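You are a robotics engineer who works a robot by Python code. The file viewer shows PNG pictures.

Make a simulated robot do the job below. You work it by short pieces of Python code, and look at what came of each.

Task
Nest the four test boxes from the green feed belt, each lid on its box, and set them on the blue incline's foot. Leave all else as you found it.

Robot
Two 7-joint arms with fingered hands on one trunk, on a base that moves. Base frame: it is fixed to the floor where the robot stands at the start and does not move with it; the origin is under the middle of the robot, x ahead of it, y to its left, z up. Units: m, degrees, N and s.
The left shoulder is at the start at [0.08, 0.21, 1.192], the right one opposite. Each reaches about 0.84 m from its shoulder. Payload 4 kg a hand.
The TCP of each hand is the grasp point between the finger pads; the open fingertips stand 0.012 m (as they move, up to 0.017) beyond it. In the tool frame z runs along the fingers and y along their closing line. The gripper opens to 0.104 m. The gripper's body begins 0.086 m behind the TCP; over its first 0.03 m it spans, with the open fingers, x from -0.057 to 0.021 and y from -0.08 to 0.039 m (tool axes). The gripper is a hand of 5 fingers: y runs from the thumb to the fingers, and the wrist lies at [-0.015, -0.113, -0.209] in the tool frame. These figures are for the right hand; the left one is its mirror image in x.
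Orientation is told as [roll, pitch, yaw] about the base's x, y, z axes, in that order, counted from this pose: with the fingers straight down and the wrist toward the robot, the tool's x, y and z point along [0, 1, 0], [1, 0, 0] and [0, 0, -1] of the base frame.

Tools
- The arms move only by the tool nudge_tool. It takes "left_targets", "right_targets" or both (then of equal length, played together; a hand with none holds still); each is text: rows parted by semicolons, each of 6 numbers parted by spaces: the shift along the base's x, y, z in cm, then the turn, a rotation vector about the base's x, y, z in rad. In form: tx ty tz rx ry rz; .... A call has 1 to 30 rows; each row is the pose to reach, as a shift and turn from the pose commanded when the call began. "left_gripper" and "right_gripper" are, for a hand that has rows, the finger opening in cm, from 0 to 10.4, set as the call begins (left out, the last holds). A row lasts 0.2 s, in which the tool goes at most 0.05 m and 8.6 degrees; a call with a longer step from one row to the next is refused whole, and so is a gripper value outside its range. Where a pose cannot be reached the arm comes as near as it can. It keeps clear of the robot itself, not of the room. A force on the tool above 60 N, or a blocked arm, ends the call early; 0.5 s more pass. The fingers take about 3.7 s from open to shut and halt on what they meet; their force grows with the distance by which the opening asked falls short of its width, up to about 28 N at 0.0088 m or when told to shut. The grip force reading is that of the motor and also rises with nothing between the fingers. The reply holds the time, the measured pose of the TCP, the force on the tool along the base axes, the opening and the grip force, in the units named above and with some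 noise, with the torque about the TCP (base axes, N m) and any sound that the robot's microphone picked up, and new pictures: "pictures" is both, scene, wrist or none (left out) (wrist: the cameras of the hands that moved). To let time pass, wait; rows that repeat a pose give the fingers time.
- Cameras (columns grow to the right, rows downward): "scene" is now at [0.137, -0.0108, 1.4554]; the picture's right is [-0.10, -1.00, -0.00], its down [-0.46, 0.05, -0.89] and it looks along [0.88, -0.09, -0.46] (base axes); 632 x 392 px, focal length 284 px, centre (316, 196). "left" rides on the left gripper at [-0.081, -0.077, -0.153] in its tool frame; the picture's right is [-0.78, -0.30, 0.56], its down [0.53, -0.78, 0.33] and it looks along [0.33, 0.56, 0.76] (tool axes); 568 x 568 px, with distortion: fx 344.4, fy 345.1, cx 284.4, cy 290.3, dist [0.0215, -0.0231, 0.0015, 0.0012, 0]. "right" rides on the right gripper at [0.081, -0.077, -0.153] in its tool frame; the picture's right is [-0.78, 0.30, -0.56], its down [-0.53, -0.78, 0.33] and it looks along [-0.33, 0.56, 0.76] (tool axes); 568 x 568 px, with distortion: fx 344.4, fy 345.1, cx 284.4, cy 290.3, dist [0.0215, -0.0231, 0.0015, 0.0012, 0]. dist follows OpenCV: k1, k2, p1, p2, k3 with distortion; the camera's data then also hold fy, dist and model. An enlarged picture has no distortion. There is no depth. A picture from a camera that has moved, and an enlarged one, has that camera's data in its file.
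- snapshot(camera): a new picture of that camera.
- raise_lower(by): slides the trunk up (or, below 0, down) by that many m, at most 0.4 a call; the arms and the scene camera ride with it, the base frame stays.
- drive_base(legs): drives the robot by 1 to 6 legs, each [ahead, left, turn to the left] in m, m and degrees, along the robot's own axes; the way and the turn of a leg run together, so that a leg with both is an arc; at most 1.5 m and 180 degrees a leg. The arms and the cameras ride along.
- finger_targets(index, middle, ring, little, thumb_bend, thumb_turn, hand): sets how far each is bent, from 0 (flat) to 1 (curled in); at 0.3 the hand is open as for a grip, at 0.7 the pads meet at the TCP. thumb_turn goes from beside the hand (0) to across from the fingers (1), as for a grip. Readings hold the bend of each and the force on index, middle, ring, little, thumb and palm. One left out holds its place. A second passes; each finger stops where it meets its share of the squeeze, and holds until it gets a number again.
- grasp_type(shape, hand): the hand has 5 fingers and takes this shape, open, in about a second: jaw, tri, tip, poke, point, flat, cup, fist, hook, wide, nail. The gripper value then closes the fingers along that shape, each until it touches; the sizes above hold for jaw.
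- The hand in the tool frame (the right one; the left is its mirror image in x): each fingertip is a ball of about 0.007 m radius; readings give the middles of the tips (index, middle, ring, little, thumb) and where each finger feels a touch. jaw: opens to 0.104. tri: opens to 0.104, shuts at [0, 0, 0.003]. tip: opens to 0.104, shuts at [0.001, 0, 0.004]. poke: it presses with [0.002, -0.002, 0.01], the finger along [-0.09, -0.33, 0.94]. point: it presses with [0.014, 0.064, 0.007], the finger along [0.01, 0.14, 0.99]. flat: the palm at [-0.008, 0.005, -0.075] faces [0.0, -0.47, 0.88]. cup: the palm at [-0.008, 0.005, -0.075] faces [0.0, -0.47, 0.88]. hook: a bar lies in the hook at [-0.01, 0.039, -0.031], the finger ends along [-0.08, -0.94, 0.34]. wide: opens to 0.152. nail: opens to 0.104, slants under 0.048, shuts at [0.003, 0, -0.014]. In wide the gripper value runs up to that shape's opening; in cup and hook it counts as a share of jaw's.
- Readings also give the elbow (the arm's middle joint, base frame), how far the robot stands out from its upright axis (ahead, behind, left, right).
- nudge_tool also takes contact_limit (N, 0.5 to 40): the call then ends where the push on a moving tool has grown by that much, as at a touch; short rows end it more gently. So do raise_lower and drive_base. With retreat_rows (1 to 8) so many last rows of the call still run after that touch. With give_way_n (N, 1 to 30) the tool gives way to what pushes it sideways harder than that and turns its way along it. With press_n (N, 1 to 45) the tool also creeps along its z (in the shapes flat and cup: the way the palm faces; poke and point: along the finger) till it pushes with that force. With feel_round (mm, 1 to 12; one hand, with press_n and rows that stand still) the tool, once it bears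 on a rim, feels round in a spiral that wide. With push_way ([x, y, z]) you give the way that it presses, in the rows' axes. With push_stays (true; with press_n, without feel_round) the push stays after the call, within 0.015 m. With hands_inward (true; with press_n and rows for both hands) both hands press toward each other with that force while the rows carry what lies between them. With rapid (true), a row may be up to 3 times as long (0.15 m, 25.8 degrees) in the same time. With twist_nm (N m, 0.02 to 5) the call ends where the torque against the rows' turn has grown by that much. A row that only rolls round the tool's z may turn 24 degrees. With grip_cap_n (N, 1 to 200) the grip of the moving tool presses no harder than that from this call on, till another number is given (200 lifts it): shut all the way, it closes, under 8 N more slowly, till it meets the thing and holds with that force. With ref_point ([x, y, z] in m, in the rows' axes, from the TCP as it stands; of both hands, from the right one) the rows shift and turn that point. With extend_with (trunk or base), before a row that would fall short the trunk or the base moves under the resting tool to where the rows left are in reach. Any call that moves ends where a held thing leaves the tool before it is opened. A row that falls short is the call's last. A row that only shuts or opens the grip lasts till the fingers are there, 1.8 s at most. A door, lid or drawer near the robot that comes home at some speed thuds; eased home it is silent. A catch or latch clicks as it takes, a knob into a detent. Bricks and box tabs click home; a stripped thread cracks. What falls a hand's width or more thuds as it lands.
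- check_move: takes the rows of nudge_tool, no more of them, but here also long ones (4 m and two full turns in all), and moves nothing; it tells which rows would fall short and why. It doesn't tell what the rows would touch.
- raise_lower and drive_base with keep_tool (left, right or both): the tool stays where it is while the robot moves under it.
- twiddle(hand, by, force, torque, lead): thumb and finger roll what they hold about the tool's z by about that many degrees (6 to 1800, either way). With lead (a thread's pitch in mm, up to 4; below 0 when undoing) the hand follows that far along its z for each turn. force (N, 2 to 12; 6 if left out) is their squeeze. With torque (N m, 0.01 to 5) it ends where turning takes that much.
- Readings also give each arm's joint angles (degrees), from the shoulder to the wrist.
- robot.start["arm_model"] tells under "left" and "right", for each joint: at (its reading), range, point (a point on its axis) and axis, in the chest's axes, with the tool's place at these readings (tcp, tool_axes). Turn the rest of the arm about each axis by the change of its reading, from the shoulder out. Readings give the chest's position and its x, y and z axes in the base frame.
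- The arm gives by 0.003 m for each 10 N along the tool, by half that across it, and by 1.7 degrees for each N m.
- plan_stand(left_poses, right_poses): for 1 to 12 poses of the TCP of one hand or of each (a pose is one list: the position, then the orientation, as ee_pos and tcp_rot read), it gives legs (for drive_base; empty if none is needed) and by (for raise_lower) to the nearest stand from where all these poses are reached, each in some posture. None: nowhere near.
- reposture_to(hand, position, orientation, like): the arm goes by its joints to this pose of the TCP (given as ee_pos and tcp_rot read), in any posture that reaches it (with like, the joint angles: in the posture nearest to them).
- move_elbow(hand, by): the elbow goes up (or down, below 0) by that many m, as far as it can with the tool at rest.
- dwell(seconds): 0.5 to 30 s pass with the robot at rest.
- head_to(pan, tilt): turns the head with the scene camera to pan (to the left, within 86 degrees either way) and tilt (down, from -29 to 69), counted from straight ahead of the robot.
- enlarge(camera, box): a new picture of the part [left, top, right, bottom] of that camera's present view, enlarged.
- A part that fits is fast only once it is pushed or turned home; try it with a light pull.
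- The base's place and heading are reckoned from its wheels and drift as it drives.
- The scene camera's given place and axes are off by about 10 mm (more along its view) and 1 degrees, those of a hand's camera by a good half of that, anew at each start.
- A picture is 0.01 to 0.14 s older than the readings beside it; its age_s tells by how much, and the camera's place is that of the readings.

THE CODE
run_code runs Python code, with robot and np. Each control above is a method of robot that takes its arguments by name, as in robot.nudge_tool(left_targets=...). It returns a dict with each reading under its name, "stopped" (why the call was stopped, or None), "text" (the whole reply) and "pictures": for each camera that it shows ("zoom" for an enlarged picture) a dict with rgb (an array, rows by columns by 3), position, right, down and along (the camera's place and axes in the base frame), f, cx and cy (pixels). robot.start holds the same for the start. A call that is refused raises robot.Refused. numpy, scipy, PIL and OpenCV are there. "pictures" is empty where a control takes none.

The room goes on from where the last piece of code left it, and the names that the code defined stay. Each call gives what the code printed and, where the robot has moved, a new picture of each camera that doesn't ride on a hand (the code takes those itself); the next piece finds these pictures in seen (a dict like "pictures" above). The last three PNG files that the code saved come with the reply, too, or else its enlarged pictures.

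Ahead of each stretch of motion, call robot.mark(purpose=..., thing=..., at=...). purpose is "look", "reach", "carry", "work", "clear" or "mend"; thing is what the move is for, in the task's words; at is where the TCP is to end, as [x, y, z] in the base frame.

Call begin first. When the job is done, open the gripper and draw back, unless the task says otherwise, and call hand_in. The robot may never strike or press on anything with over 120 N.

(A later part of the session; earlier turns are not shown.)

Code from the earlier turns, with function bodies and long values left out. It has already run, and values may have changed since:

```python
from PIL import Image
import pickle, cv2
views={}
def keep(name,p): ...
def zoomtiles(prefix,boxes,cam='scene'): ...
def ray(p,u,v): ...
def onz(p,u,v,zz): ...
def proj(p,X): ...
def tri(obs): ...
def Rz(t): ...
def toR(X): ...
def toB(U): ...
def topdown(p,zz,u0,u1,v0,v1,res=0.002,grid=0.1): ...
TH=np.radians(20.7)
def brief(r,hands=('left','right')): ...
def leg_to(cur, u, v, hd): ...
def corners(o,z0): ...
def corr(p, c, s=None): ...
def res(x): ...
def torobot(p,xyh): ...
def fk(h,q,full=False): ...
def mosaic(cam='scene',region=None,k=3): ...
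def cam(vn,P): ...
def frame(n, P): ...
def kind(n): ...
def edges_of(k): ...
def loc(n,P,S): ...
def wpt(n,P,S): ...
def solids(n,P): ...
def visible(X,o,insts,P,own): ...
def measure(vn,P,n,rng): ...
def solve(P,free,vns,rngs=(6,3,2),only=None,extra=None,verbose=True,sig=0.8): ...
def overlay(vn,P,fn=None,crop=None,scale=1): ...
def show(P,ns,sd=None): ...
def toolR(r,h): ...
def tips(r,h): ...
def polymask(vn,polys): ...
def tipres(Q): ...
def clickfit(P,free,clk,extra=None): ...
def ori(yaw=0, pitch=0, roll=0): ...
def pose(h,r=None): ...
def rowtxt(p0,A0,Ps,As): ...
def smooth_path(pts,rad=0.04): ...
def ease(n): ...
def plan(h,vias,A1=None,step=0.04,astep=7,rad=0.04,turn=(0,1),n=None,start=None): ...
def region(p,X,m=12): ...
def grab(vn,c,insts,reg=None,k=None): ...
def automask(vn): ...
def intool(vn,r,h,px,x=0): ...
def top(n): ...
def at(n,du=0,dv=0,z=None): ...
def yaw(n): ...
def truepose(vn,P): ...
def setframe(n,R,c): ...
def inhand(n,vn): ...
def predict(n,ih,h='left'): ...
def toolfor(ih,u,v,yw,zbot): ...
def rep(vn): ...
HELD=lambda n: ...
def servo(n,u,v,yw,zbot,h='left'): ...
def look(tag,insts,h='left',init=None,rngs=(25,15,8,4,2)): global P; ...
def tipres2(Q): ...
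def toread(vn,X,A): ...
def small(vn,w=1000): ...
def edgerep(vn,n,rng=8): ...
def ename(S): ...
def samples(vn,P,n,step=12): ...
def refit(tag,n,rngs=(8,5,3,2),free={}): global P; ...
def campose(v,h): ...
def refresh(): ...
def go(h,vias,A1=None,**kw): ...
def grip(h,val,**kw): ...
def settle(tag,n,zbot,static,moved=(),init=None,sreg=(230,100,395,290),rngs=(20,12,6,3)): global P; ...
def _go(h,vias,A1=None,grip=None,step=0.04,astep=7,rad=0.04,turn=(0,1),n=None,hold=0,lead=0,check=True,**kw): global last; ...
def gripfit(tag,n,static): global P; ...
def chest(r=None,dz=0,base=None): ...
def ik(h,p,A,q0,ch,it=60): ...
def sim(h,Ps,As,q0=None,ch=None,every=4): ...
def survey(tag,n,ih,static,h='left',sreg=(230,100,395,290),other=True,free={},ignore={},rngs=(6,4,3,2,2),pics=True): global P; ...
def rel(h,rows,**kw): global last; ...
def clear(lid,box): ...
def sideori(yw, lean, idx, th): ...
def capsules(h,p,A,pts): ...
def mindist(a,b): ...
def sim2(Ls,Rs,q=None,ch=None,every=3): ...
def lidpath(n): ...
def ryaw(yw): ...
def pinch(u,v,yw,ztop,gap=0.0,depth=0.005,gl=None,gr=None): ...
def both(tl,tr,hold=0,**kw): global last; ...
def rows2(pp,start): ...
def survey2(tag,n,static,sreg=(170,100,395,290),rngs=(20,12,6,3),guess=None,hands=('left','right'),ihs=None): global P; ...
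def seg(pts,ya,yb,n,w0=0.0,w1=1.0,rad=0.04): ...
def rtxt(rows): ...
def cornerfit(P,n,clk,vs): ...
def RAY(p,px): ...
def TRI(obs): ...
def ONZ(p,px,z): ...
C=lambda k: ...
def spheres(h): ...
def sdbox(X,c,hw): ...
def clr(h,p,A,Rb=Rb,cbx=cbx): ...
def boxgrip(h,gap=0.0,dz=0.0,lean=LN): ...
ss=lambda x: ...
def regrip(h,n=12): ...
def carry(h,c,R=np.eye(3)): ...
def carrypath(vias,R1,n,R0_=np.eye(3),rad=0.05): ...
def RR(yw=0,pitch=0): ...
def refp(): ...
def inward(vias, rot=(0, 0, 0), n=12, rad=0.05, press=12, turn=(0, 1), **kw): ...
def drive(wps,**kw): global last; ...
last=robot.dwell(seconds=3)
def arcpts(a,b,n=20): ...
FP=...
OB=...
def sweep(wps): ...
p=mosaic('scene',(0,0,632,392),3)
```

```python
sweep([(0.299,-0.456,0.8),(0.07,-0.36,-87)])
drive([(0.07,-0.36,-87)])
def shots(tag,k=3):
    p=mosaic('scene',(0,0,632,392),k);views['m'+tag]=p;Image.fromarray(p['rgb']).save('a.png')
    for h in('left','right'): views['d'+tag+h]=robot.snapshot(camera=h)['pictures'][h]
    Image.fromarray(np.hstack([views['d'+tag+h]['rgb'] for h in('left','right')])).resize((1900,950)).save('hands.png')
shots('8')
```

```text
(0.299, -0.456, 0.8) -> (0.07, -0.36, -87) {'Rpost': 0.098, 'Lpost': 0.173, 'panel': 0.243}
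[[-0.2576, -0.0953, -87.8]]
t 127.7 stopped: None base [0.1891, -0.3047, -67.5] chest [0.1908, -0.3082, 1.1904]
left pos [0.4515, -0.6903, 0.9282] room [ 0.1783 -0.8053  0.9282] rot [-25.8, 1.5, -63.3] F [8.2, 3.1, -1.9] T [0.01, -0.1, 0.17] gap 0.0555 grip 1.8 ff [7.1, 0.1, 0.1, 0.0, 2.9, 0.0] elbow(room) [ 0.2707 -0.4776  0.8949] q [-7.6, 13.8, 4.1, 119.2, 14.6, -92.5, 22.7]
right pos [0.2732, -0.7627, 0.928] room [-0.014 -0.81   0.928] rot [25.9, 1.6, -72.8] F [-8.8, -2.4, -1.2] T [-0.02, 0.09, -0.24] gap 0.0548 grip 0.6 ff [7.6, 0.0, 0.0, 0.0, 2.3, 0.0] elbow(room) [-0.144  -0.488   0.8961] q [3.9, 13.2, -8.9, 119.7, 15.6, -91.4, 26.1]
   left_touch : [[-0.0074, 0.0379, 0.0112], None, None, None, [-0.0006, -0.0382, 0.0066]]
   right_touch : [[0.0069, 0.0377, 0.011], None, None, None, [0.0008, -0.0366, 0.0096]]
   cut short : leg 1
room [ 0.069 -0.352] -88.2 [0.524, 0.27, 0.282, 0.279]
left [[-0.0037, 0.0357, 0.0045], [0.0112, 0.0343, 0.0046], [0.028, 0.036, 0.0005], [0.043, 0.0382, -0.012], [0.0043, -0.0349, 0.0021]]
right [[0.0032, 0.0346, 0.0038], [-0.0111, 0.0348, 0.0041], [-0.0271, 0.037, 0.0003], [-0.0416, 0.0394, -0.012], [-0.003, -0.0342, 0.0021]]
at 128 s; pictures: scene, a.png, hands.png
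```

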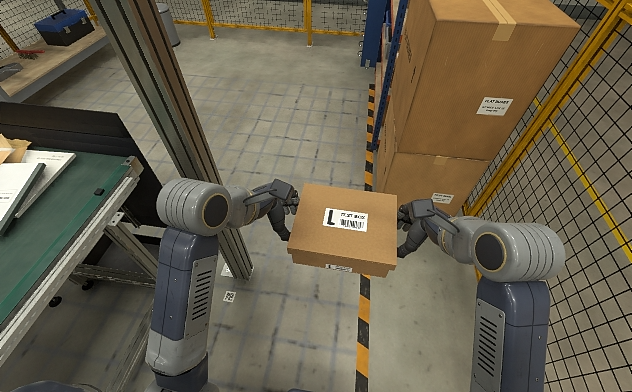

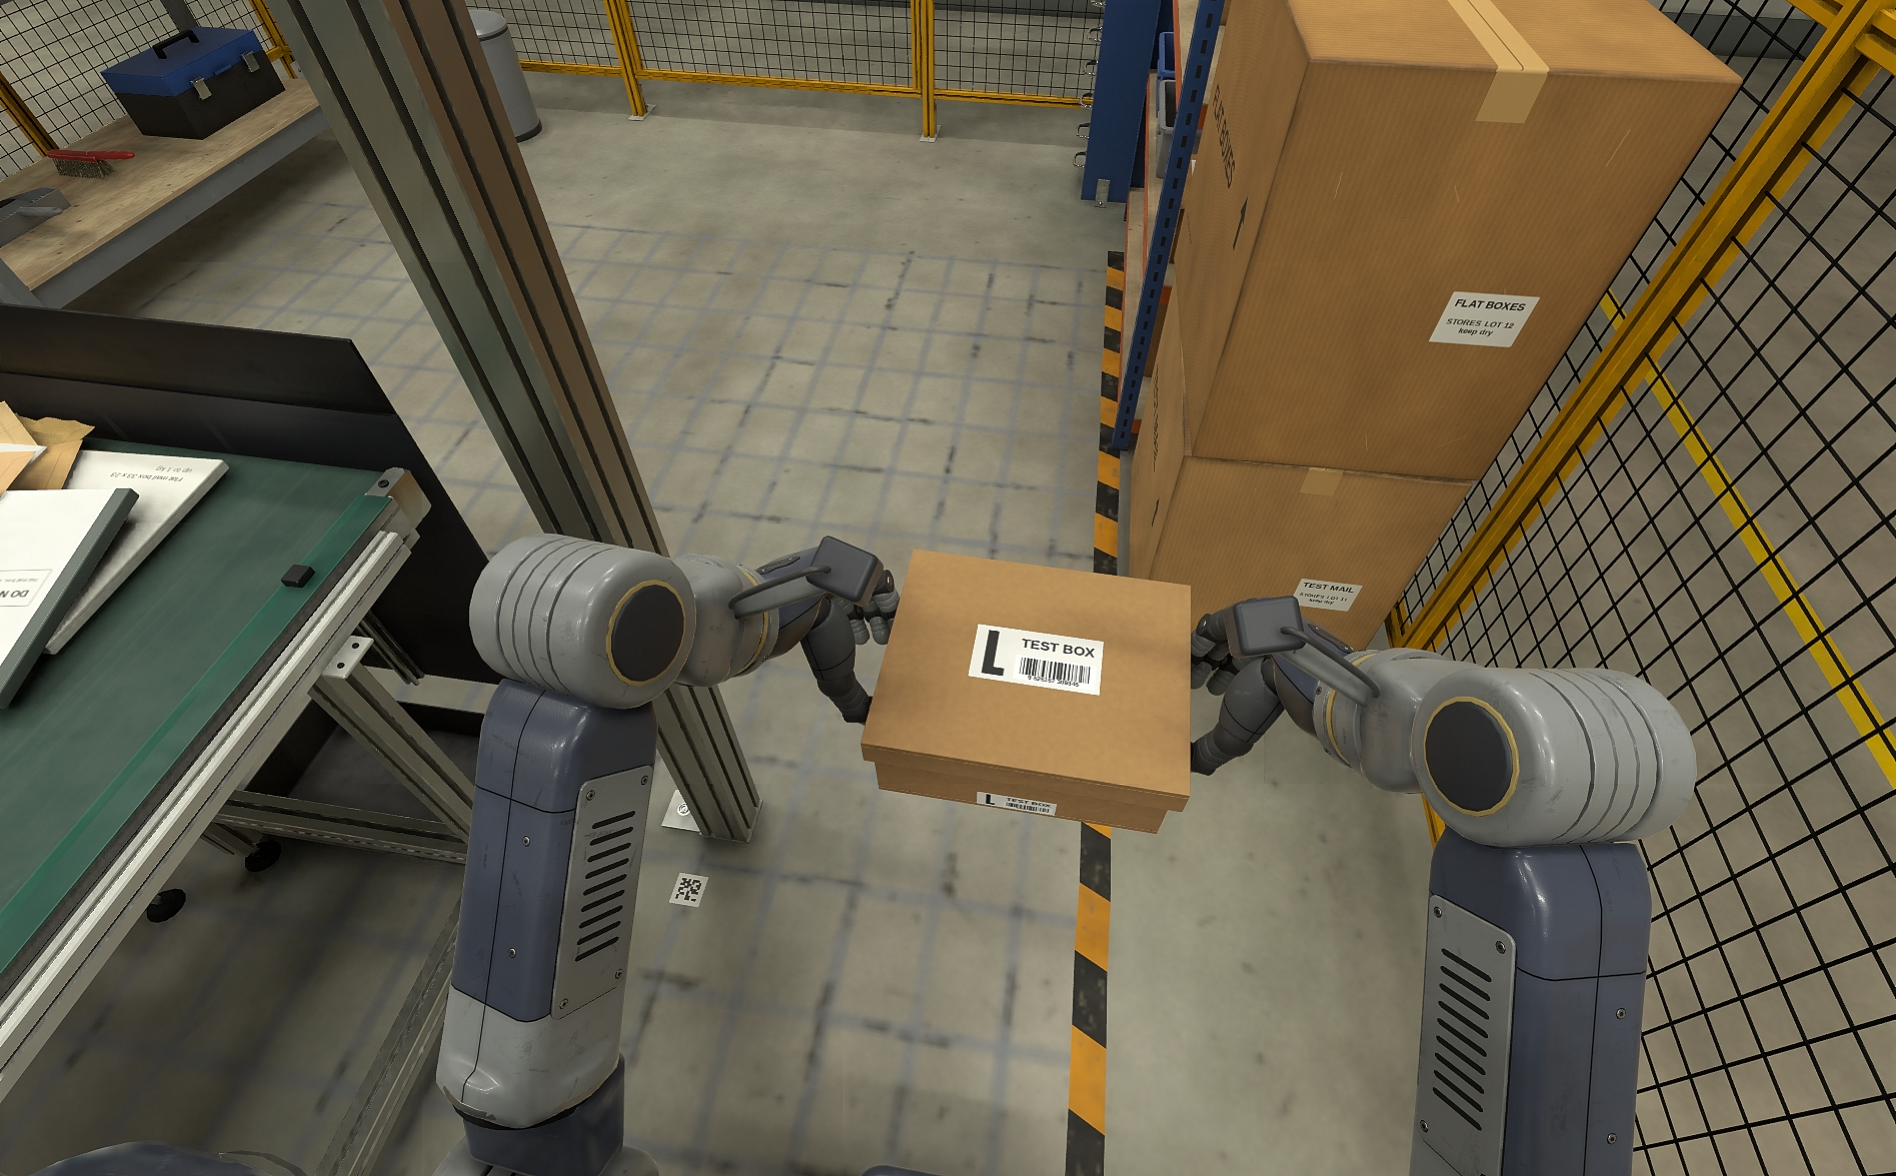

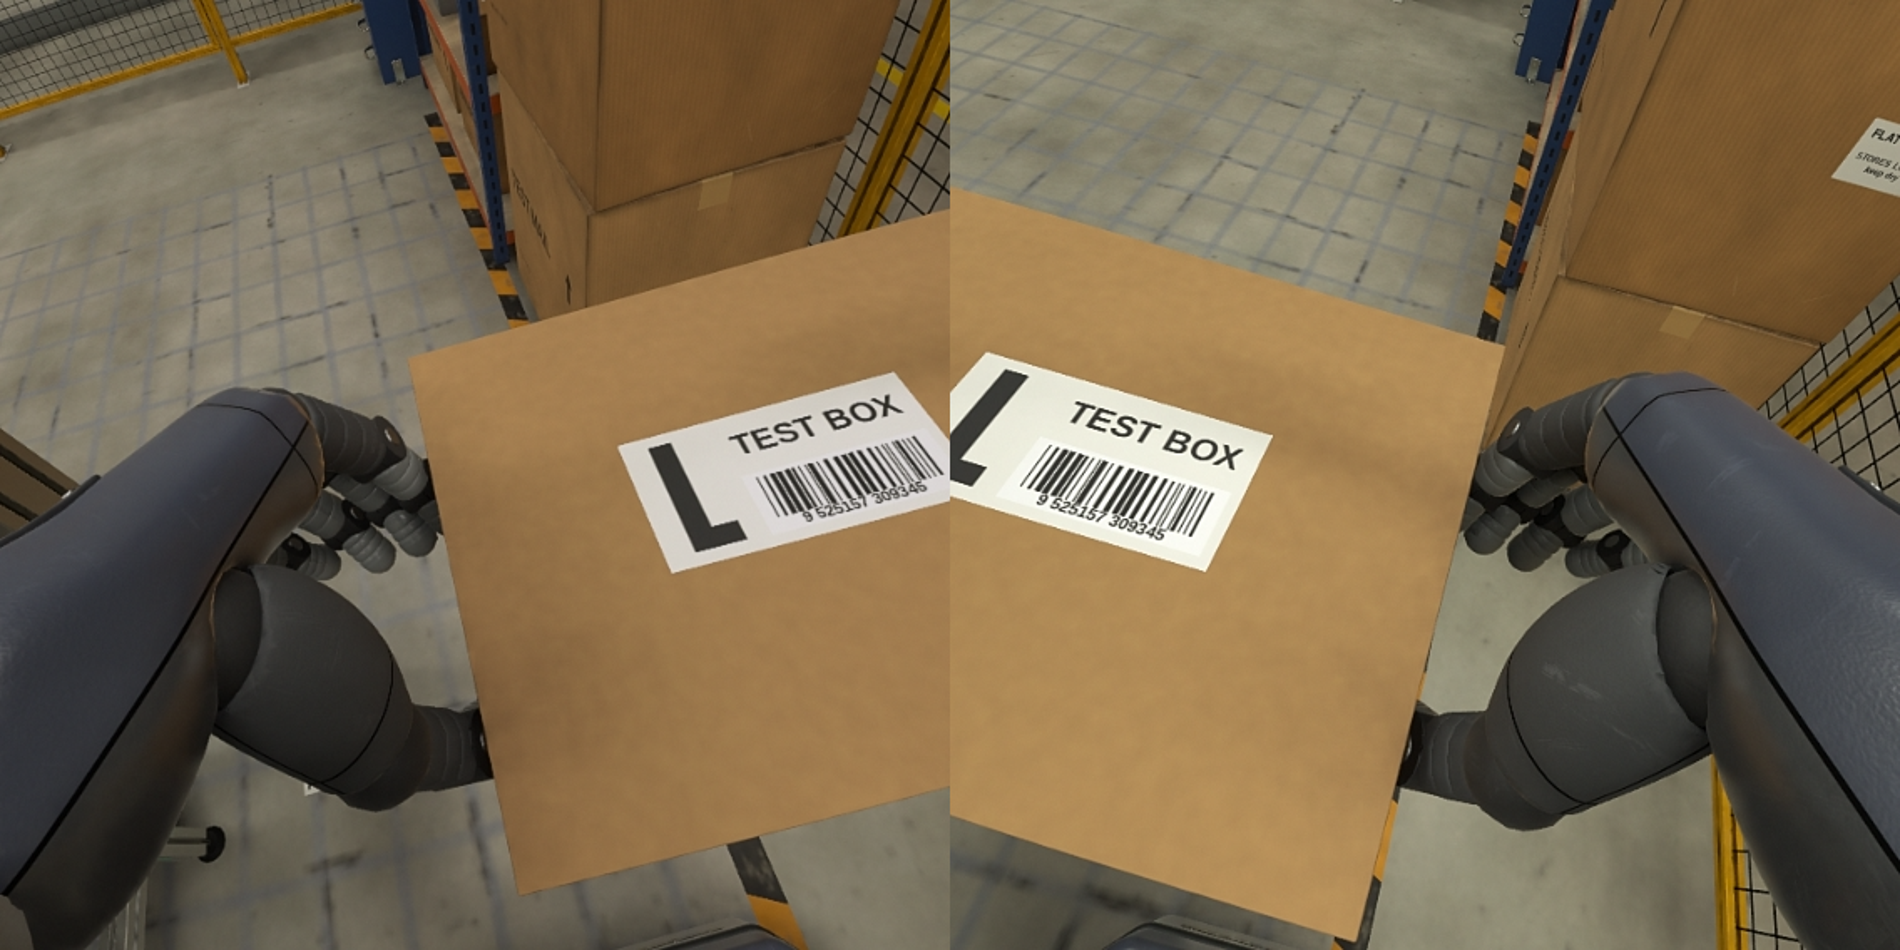

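```python
print('\n'.join(l for l in last['text'].split('\n') if not l.startswith(('left_','right_'))))
p=C('m8')
for n,px in [('post near-right',(745,841)),('post far-right',(760,800)),('post near-left',(702,835)),('QR',(688,890)),('rack foot',(1122,450)),('stripe',(1088,1100)),('stripe far',(1115,253)),('fence rail',(1432,835)),('fence post far',(928,138)),('belt leg',(166,905)),('blue',(1083,198))]: print(n,ONZ(p,px,0).round(3))
print('QR in m1',ONZ(C('m1'),(1023,565),0).round(3),'post in m1',ONZ(C('m1'),(1076,599),0).round(3),ONZ(C('m1'),(1106,600),0).round(3))
print('carton top corner',TRI([(p,(1311,62)),(C('m2'),(882,101))]))
print('carton top right',TRI([(p,(1742,82)),(C('m2'),(1100,116))]))
print('carton mid corner',TRI([(p,(1186,457)),(C('m2'),(817,316))]))
print('carton foot m2',ONZ(C('m2'),(782,447),0).round(3))
print('panel top corner',TRI([(p,(351,339)),(C('m2'),(415,204)),(C('m0'),(1433,598)),(C('m3'),(1678,681))]))
Image.fromarray(topdown(p,0,-1.0,2.6,-3.0,-0.4,0.003,0.2)).save('a.png')
```

```text
clock: 127.7
trunk travel left (down, up): [-0.567, 0.273]
robot x, y, heading: [0.1891, -0.3047, -67.5]
stands out: [0.524, 0.27, 0.282, 0.279]
chest position: [0.1908, -0.3082, 1.1904]
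chest axes: [[0.3823, -0.924, -0.0025], [0.924, 0.3823, 0.0001], [0.0009, -0.0023, 1.0]]
head pan, tilt: [8.0, 50.0]
cut short: leg 1
post near-right [ 0.528 -1.022  0.   ]
post far-right [ 0.527 -1.099  0.   ]
post near-left [ 0.604 -1.018  0.   ]
QR [ 0.592 -0.924  0.   ]
rack foot [-0.05 -2.16  0.  ]
stripe [-0.082 -0.746  0.   ]
stripe far [ 0.025 -3.106  0.   ]
fence rail [-0.634 -1.255  0.   ]
fence post far [ 0.779 -3.821  0.   ]
belt leg [ 1.415 -0.742  0.   ]
blue [ 0.157 -3.455  0.   ]
QR in m1 [ 0.584 -0.924  0.   ] post in m1 [ 0.514 -1.026  0.   ] [ 0.518 -1.096  0.   ]
carton top corner (array([-0.1267, -1.6168,  1.049 ]), [[4.8, -3.2], [-2.4, 1.5]])
carton top right (array([-0.5806, -1.6539,  1.0464]), [[2.1, -2.0], [-0.9, 1.0]])
carton mid corner (array([-0.1101, -1.5847,  0.488 ]), [[2.7, -0.3], [-1.5, 0.2]])
carton foot m2 [-0.109 -1.519  0.   ]
panel top corner (array([ 0.7445, -1.0635,  0.9391]), [[3.3, 0.6], [-0.0, -0.6], [0.5, 0.0], [-4.0, -1.9]])
at 128 s; pictures: a.png
```

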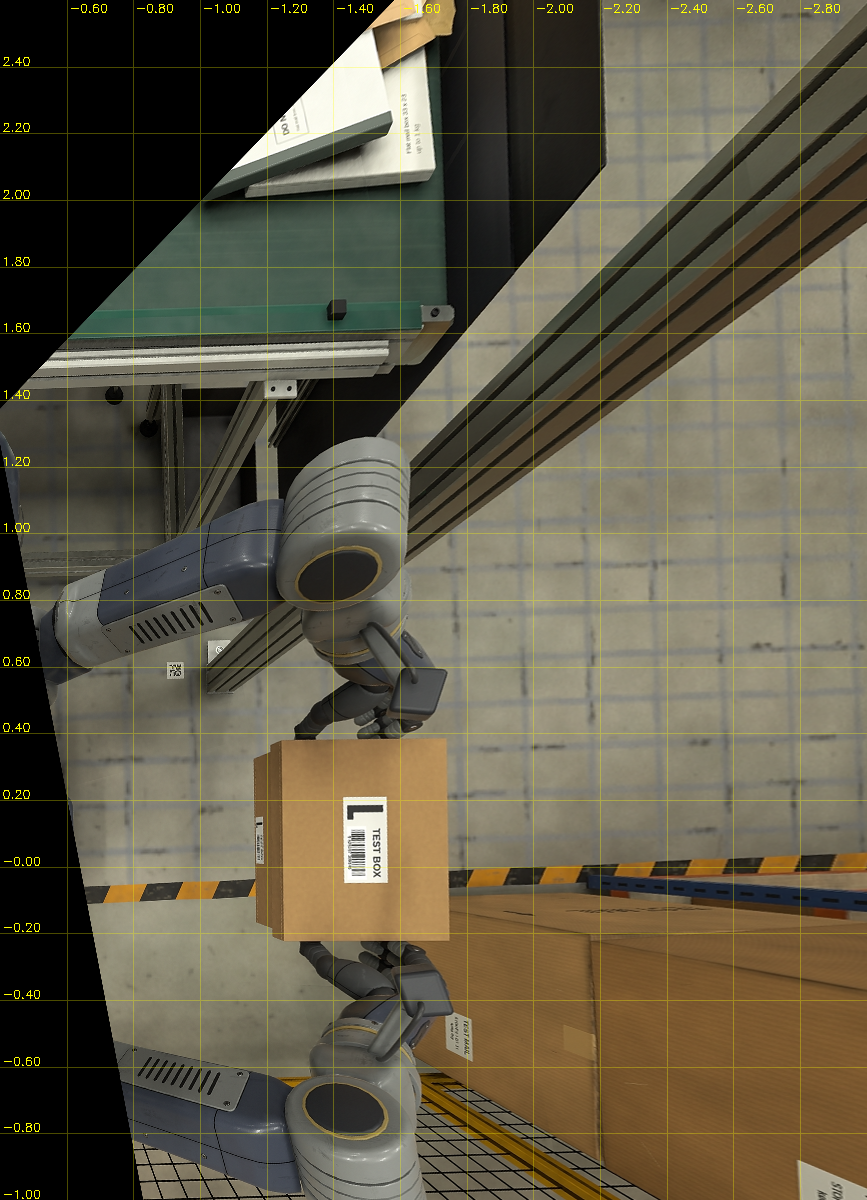

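```python
print(ONZ(p,(1186,457),0.53).round(3),ONZ(C('m2'),(817,316),0.53).round(3),ONZ(p,(1311,62),1.07).round(3),ONZ(C('m2'),(882,101),1.07).round(3))
OB={'Rpost':(0.52,0.61,-1.105,-1.015),'cartons':(-0.7,-0.095,-2.1,-1.52),'rack':(-0.7,-0.02,-3.5,-2.12),'panel':(0.74,1.36,-1.12,-1.0),'belt':(0.66,1.33,-1.03,0),'fence':(-1,-0.62,-3,0)}
def clearpath(wps):
    out=[]
    for a,b in zip(wps,wps[1:]):
        W=np.array(arcpts(a,b,24));h=np.radians(W[:,2])[:,None];c=np.stack([W[:,:1]+np.cos(h)*FP[:,0]-np.sin(h)*FP[:,1],W[:,1:2]+np.sin(h)*FP[:,0]+np.cos(h)*FP[:,1]],-1).reshape(-1,2);r=np.tile(FP[:,2],len(W))
        out+=[(sdbox(c,[(o[0]+o[1])/2,(o[2]+o[3])/2],[(o[1]-o[0])/2,(o[3]-o[2])/2])-r).min() for o in OB.values()]
    return np.array(out)
from scipy.optimize import minimize
S0=(0.069,-0.352,-88.2);E=(0.95,-1.68,10)
for x0 in ([0.03,-0.95,-66,0.40,-1.53,-45],[0.0,-1.0,-62]):
    f=lambda x:-min(clearpath([S0]+[tuple(x[i:i+3]*[1,1,100]) for i in range(0,len(x),3)]+[E]).min(),0.1)
    s=minimize(f,np.array(x0)*np.tile([1,1,0.01],len(x0)//3),method='Nelder-Mead',options={'maxfev':500,'initial_simplex':None})
    W=[S0]+[tuple((s.x[i:i+3]*[1,1,100]).round(3).tolist()) for i in range(0,len(s.x),3)]+[E];print(-s.fun);sweep(W)
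```

```text
[-0.097 -1.533  0.53 ] [-0.107 -1.521  0.53 ] [-0.108 -1.539  1.07 ] [-0.122 -1.545  1.07 ]
0.08567015067434125
(0.069, -0.352, -88.2) -> (0.031, -0.939, -65.458) {'Rpost': 0.093, 'cartons': 0.127, 'belt': 0.251}
(0.031, -0.939, -65.458) -> (0.395, -1.578, -45.381) {'Rpost': 0.085, 'cartons': 0.085, 'panel': 0.262, 'belt': 0.244}
(0.395, -1.578, -45.381) -> (0.95, -1.68, 10) {'Rpost': 0.209, 'cartons': 0.21, 'panel': 0.221}
0.08229170355723636
(0.069, -0.352, -88.2) -> (0.0, -0.859, -69.986) {'Rpost': 0.133, 'cartons': 0.145, 'belt': 0.282}
(0.0, -0.859, -69.986) -> (0.95, -1.68, 10) {'Rpost': 0.084, 'cartons': 0.081, 'panel': 0.209, 'belt': 0.235}
at 128 s; pictures: none, as the robot has not moved
```

```python
drive([(0.0,-0.86,-70)])
shots('9')
p=C('m9');im=p['rgb'].copy()
for X in [(0.528,-1.022,0),(0.527,-1.099,0),(0.527,-1.099,0.5),(0.527,-1.099,1.0),(-0.097,-1.533,0.53),(-0.108,-1.539,1.07),(-0.097,-1.533,0),(0.779,-3.821,0),(-0.05,-2.16,0)]:
    q=np.ravel(proj(p,toB(np.array([X]))));print(X,q.round(0));cv2.circle(im,(int(q[0]),int(q[1])),6,(0,255,255),2)
Image.fromarray(im).save('a.png')
```

```text
[[0.4879, -0.1647, 18.2]]
t 131.0 stopped: None base [0.3029, -0.8088, -48.9] chest [0.3034, -0.8096, 1.1929]
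left pos [0.6749, -1.0845, 0.9295] room [ 0.248  -1.253   0.9295] rot [-25.6, 1.6, -44.3] F [2.9, 3.2, -0.9] T [0.0, -0.03, 0.02] gap 0.0557 grip 0.1 ff [3.1, 0.1, 0.0, 0.1, 1.8, 0.0] elbow(room) [ 0.234  -0.9156  0.8944] q [-7.5, 13.7, 4.1, 119.3, 14.4, -92.7, 22.6]
right pos [0.526, -1.2142, 0.9279] room [ 0.0629 -1.3217  0.9279] rot [25.7, 1.6, -54.5] F [-3.1, -3.3, -2.7] T [-0.07, 0.05, -0.1] gap 0.0554 grip 0.5 ff [3.5, 0.1, 0.1, 0.0, 1.5, 0.1] elbow(room) [-0.1597 -1.0602  0.8959] q [4.0, 13.1, -8.8, 119.8, 15.3, -91.6, 26.2]
   left_touch : [[-0.0084, 0.0368, 0.0107], None, None, None, [-0.0026, -0.0385, 0.0078]]
   right_touch : [[0.0088, 0.0379, 0.0109], None, None, None, [0.0025, -0.0377, 0.0074]]
room [-0.003 -0.864] -69.6 [0.521, 0.27, 0.283, 0.279]
left [[-0.0046, 0.0352, 0.0045], [0.0112, 0.0343, 0.0046], [0.028, 0.036, 0.0005], [0.043, 0.0382, -0.012], [0.0031, -0.0357, 0.0023]]
right [[0.005, 0.0351, 0.0041], [-0.0111, 0.0348, 0.0041], [-0.0271, 0.037, 0.0003], [-0.0416, 0.0394, -0.012], [-0.0024, -0.0351, 0.0031]]
(0.528, -1.022, 0) [ 670. 1067.]
(0.527, -1.099, 0) [ 705. 1018.]
(0.527, -1.099, 0.5) [603. 898.]
(0.527, -1.099, 1.0) [350. 599.]
(-0.097, -1.533, 0.53) [1311.  823.]
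(-0.108, -1.539, 1.07) [1633.  437.]
(-0.097, -1.533, 0) [1198.  968.]
(0.779, -3.821, 0) [1169.  214.]
(-0.05, -2.16, 0) [1278.  667.]
at 131 s; pictures: scene, hands.png, a.png
```

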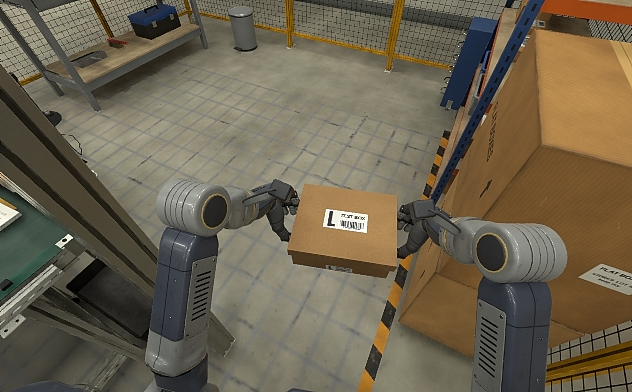

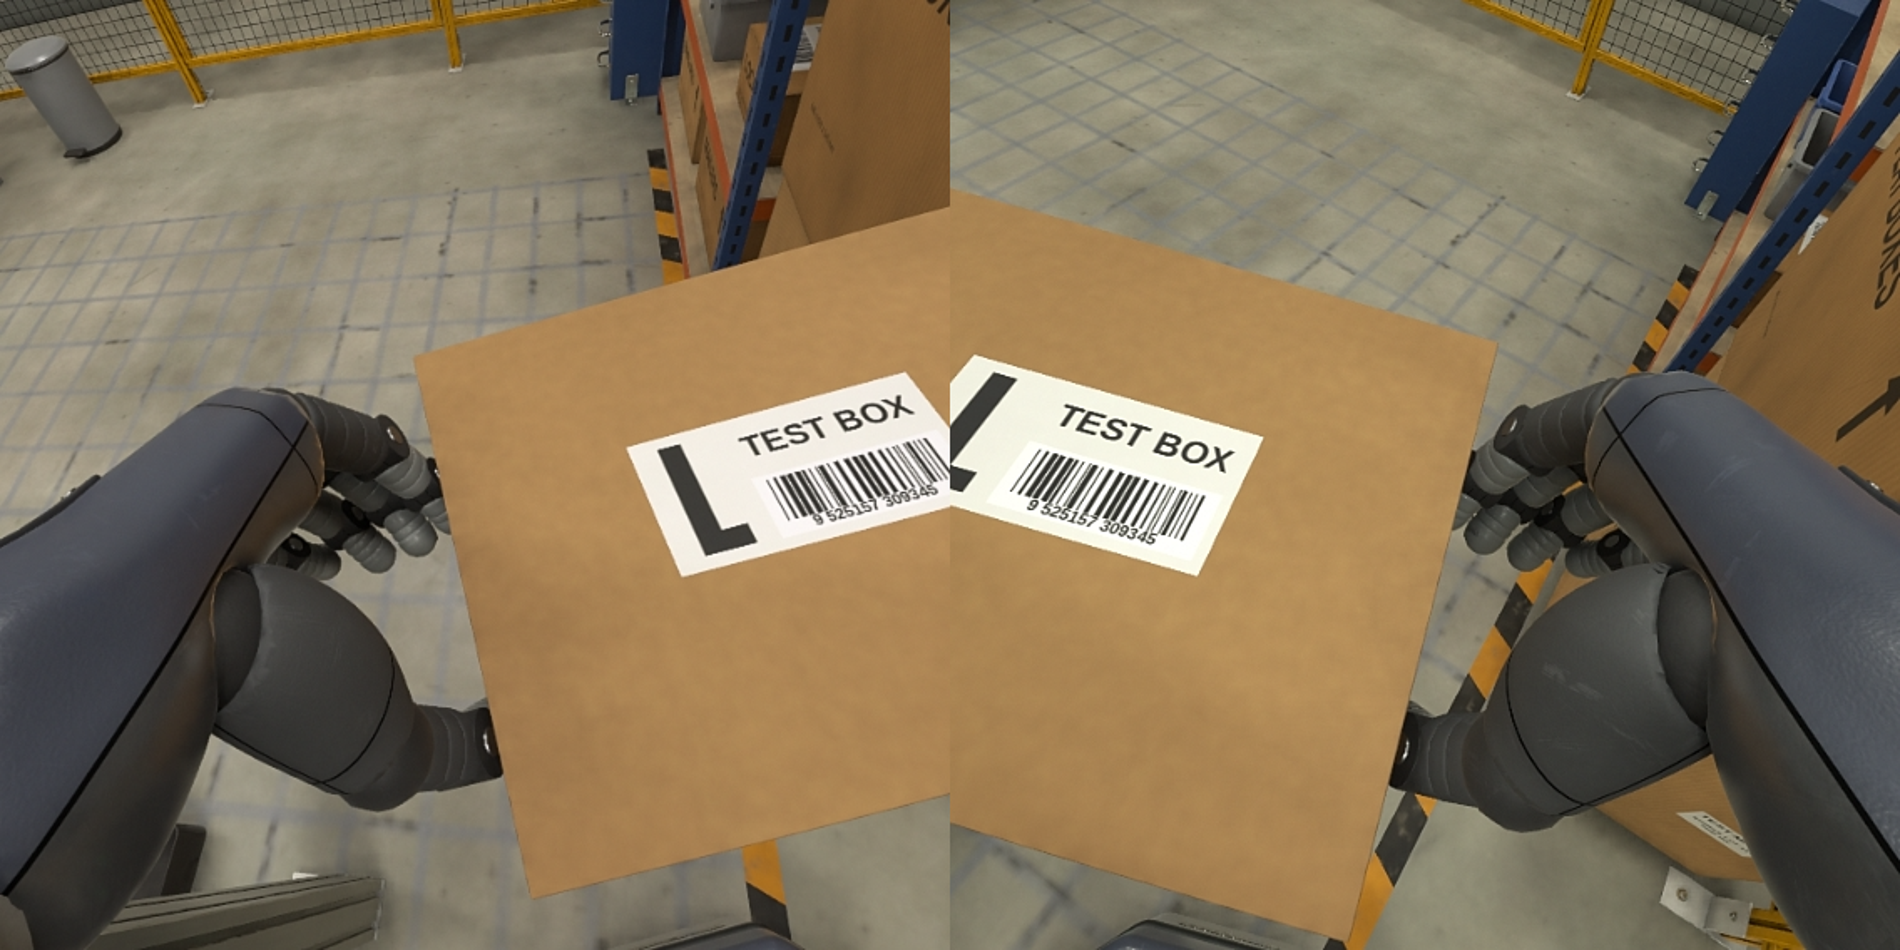

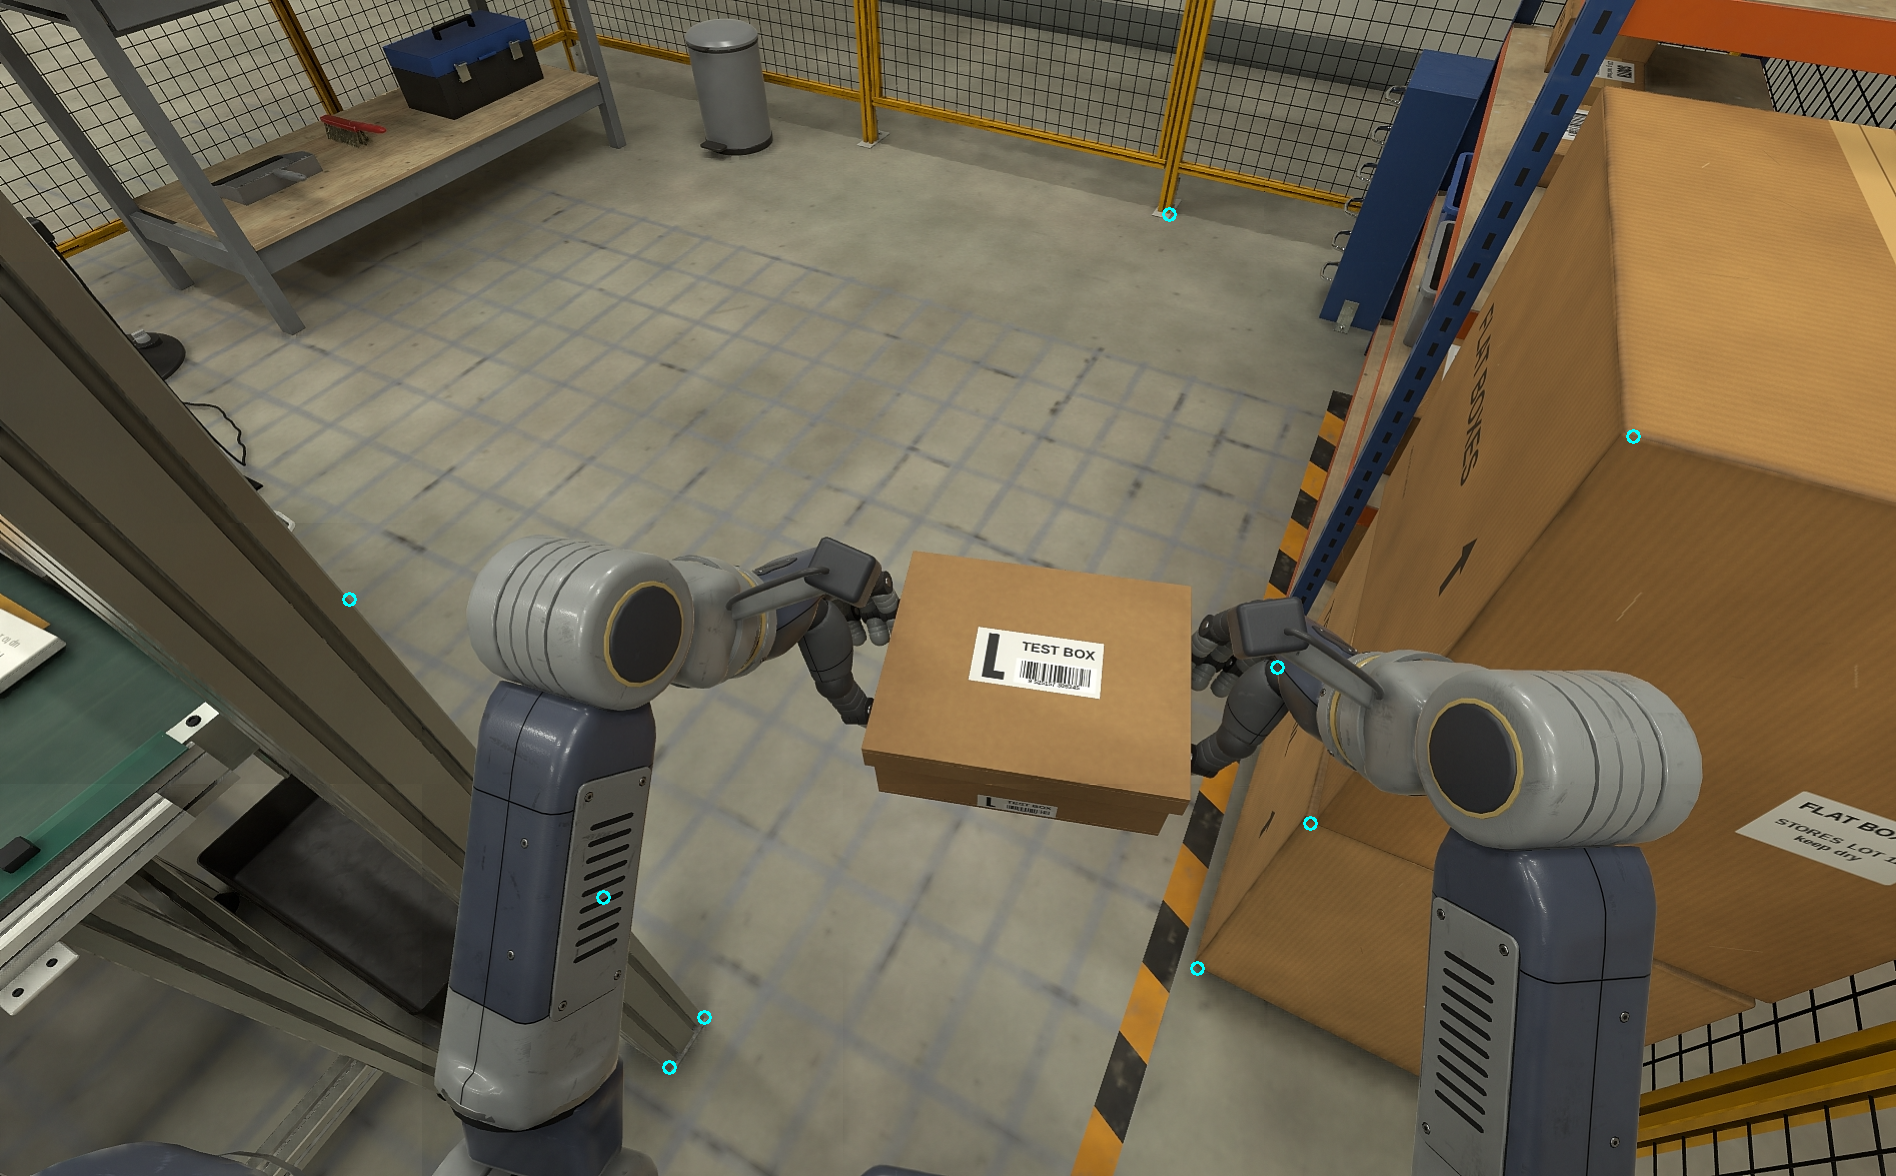

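```python
robot.mark(purpose='mend',thing='hold on the nested test boxes',at=last['right_ee_pos'])
z5=rtxt([(0,0,0)]*6)
both(z5,z5,hands_inward=True,press_n=13,ref_point=refp())
print('apart',np.linalg.norm(np.array(last['left_ee_pos'])-last['right_ee_pos']))
print('\n'.join(l for l in last['text'].split('\n') if not l.startswith(('left_','right_'))))
for h in('left','right'): views['d10'+h]=robot.snapshot(camera=h)['pictures'][h]
Image.fromarray(np.hstack([views['d10'+h]['rgb'] for h in('left','right')])).resize((1900,950)).save('hands.png')
print(robot.snapshot(camera='left')['text'][:1500])
```

```text
t 132.4 stopped: None base [0.303, -0.8089, -48.9] chest [0.3047, -0.8099, 1.1911]
left pos [0.6755, -1.0889, 0.9283] room [ 0.247  -1.2574  0.9283] rot [-25.5, 1.7, -43.7] F [9.4, 8.7, -2.4] T [0.05, -0.1, 0.12] gap 0.0557 grip 0.4 ff [7.7, 0.0, 0.0, 0.0, 4.5, 0.0] elbow(room) [ 0.2292 -0.9125  0.8968] q [-8.1, 13.8, 3.7, 119.1, 13.4, -92.5, 23.6]
right pos [0.5292, -1.2145, 0.9278] room [ 0.0657 -1.3232  0.9278] rot [25.5, 1.8, -54.9] F [-8.0, -8.0, -1.6] T [-0.01, 0.03, -0.18] gap 0.0554 grip 0.7 ff [8.0, 0.0, 0.0, 0.0, 4.3, 0.1] elbow(room) [-0.1617 -1.0636  0.8953] q [3.4, 13.3, -9.1, 119.6, 14.3, -91.4, 27.2]
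   left_mean force : [7.34, 6.53, -1.43]
   left_touch : [[-0.0077, 0.039, 0.011], None, None, None, [-0.0011, -0.0394, 0.002]]
   right_mean force : [-7.53, -6.57, -1.46]
   right_touch : [[0.0071, 0.0386, 0.0111], None, None, None, [0.0016, -0.0387, 0.0022]]
   left joints allow a turn about the tool's z of : [220.0, -40.0]
   right joints allow a turn about the tool's z of : [40.0, -220.0]
left settled [ 0.2459 -1.2563  0.9282] [[-0.004, 0.036, 0.0038], [0.0112, 0.0343, 0.0046], [0.028, 0.036, 0.0005], [0.043, 0.0382, -0.012], [0.0051, -0.0355, 0.0016]]
right settled [ 0.0658 -1.3229  0.9262] [[0.005, 0.0356, 0.0049], [-0.0111, 0.0348, 0.0041], [-0.0271, 0.037, 0.0003], [-0.0416, 0.0394, -0.012], [-0.004, -0.0352, 0.0017]]
apart 0.19207182953259952
clock: 132.4
left joints allow a turn about the tool's z of: [220.0, -40.0]
right joints allow a turn about the tool's z of: [40.0, -220.0]
trunk travel left (down, up): [-0.567, 0.273]
robot x, y, heading: [0.303, -0.8089, -48.9]
stands out: [0.524, 0.27, 0.283, 0.278]
chest position: [0.3047, -0.8099, 1.1911]
chest axes: [[0.6585, -0.7526, -0.0022], [0.7526, 0.6585, 0.0001], [0.0014, -0.0017, 1.0]]
head pan, tilt: [8.0, 50.0]
taken
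at 132 s; pictures: scene, hands.png
```

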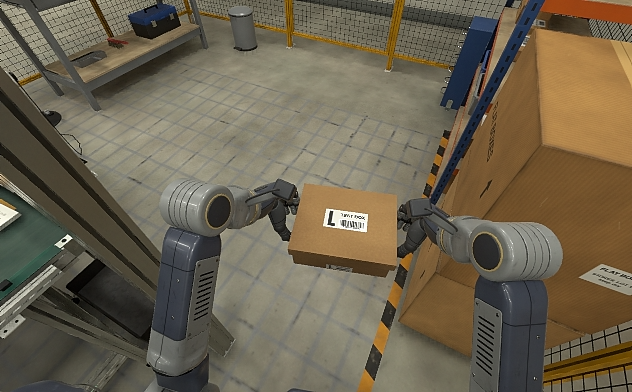

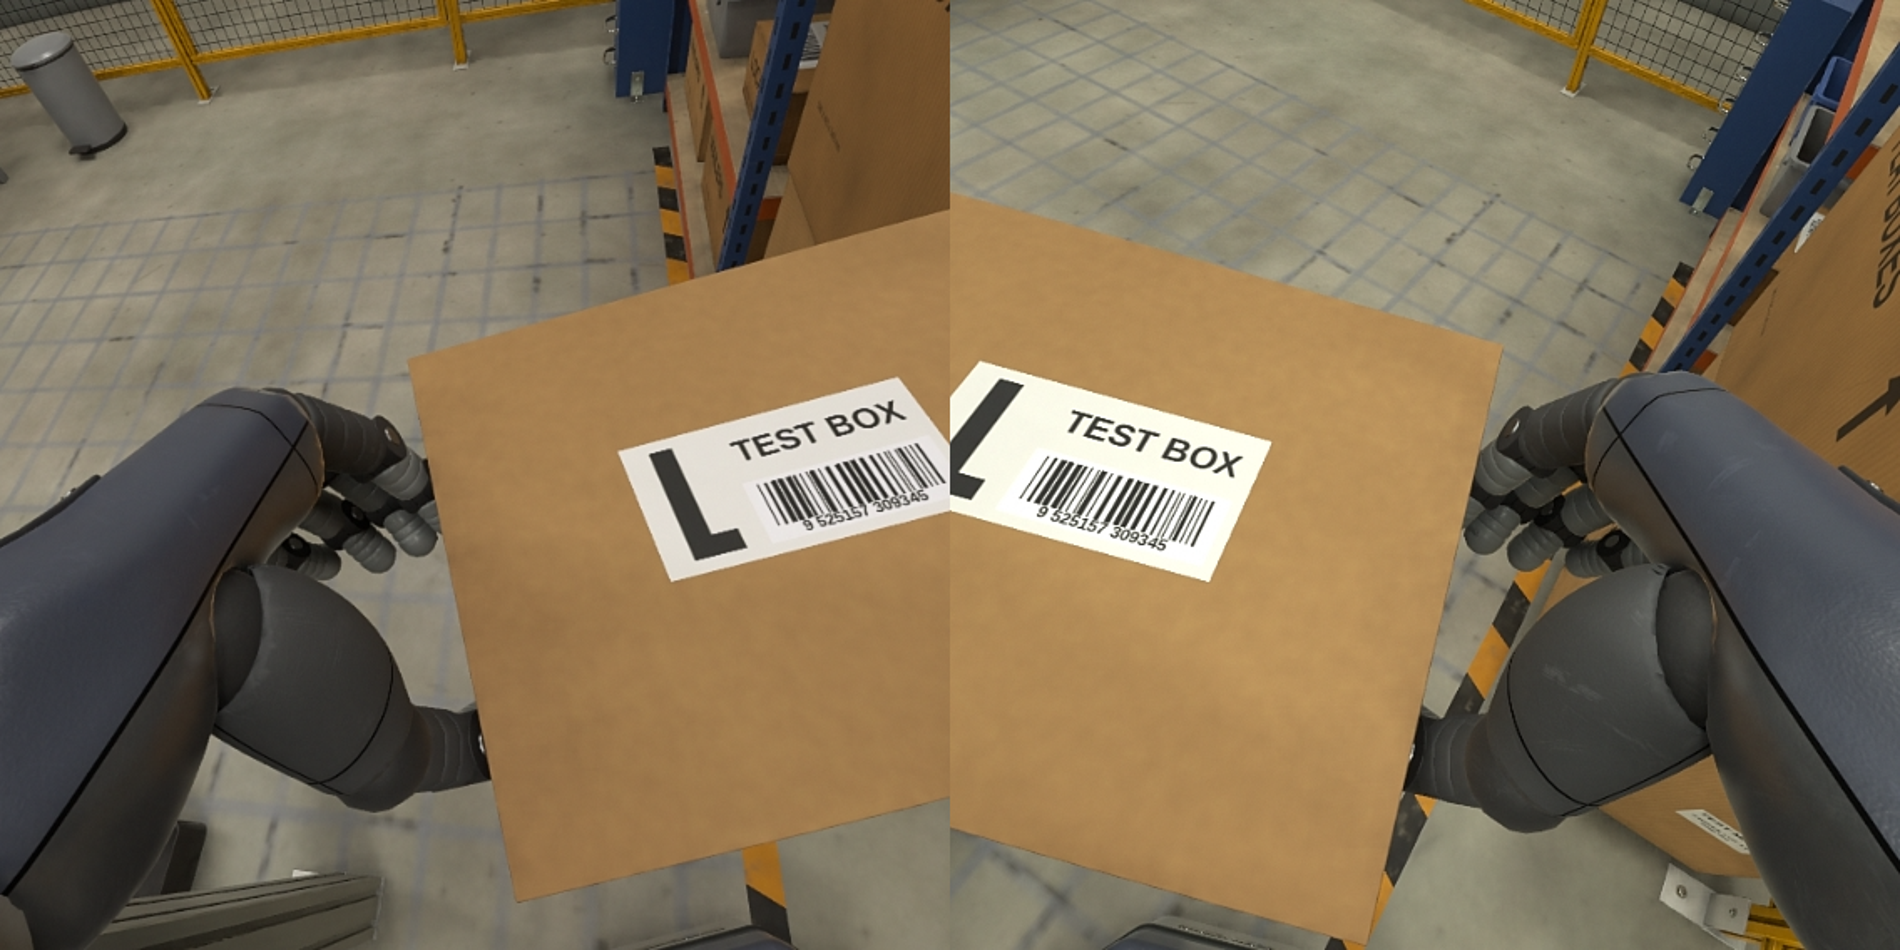

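```python
p=C('m9')
for n,px in [('plate',(292,524)),('cable',(245,462)),('cable2',(235,420)),('black',(260,487)),('fan',(184,350)),('bench leg',(294,332))]: print(n,ONZ(p,px,0).round(3))
S0=(-0.003,-0.864,-69.6);best=max(((clearpath([S0,(u,v,hd)]).min(),u,v,hd) for u in np.arange(0.9,1.15,0.025) for v in np.arange(-1.8,-1.6,0.02) for hd in (10,15,20)))
print(best);E=best[1:];sweep([S0,E]);assert best[0]>0.075
robot.mark(purpose='carry',thing="nested test boxes to the blue incline's foot",at=toB([1.70,-0.90,0.85]).tolist())
drive([E]);shots('11')
```

```text
plate [ 2.011 -1.441  0.   ]
cable [ 2.301 -1.516  0.   ]
cable2 [ 2.473 -1.6    0.   ]
black [ 2.187 -1.48   0.   ]
fan [ 2.883 -1.714  0.   ]
bench leg [ 2.7   -1.919  0.   ]
(np.float64(0.08299198499160908), np.float64(1.1), np.float64(-1.74), 10)
(-0.003, -0.864, -69.6) -> (np.float64(1.1), np.float64(-1.74), 10) {'Rpost': 0.084, 'cartons': 0.083, 'panel': 0.222, 'belt': 0.238}
[[1.5108, -0.2305, 79.6]]
Traceback (most recent call last):
  File "code85", line 6, in <module>
    drive([E]);shots('11')
    ~~~~~^^^^^
  File "code77", line 6, in drive
    print(legs);last=robot.drive_base(legs=legs,**kw);brief(last);refresh()
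                     ~~~~~~~~~~~~~~~~^^^^^^^^^^^^^^^^
Refused: 1.5108 is not a number from -1.5 to 1.5
at 132 s; pictures: none, as the robot has not moved
```

```python
best=max(((clearpath([S0,(u,v,hd)]).min(),u,v,hd) for u in np.arange(0.95,1.06,0.02) for v in np.arange(-1.76,-1.6,0.01) for hd in (10,13,16)))
E=tuple(float(x) for x in best[1:]);sweep([S0,E]);assert best[0]>0.075
drive([E]);shots('11')
```

```text
(-0.003, -0.864, -69.6) -> (0.99, -1.69, 10.0) {'Rpost': 0.082, 'cartons': 0.082, 'panel': 0.21, 'belt': 0.235}
[[1.3802, -0.2428, 79.6]]
t 140.4 stopped: None base [1.5637, -1.2354, 32.5] chest [1.5633, -1.2344, 1.1923]
left pos [1.8969, -0.9098, 0.9289] room [ 1.4529 -1.5216  0.9289] rot [-25.3, 1.7, 37.4] F [-7.0, 9.9, -1.6] T [0.05, 0.01, 0.14] gap 0.0556 grip 0.7 ff [7.8, 0.1, 0.0, 0.0, 4.7, 0.1] elbow(room) [ 1.1128 -1.4839  0.8946] q [-8.0, 13.8, 3.7, 119.2, 13.4, -92.5, 23.6]
right pos [1.9984, -1.0731, 0.9277] room [ 1.4901 -1.7102  0.9277] rot [25.6, 1.7, 26.1] F [6.0, -10.2, -1.7] T [-0.06, -0.02, -0.17] gap 0.0554 grip 0.3 ff [8.3, 0.0, 0.0, 0.1, 4.2, 0.0] elbow(room) [ 1.1966 -1.8925  0.8959] q [3.4, 13.3, -9.2, 119.7, 14.2, -91.5, 27.3]
   left_touch : [[-0.007, 0.0382, 0.0114], None, None, None, [-0.001, -0.0384, 0.0009]]
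   right_touch : [[0.0067, 0.0386, 0.0108], None, None, None, [0.0015, -0.0383, 0.0015]]
   cut short : leg 1
room [ 1.026 -1.708] 11.8 [0.523, 0.27, 0.283, 0.278]
left [[-0.004, 0.036, 0.0038], [0.0112, 0.0343, 0.0046], [0.028, 0.036, 0.0005], [0.043, 0.0382, -0.012], [0.0051, -0.0355, 0.0016]]
right [[0.005, 0.0356, 0.0049], [-0.0111, 0.0348, 0.0041], [-0.0271, 0.037, 0.0003], [-0.0416, 0.0394, -0.012], [-0.004, -0.0352, 0.0017]]
at 140 s; pictures: scene, a.png, hands.png
```

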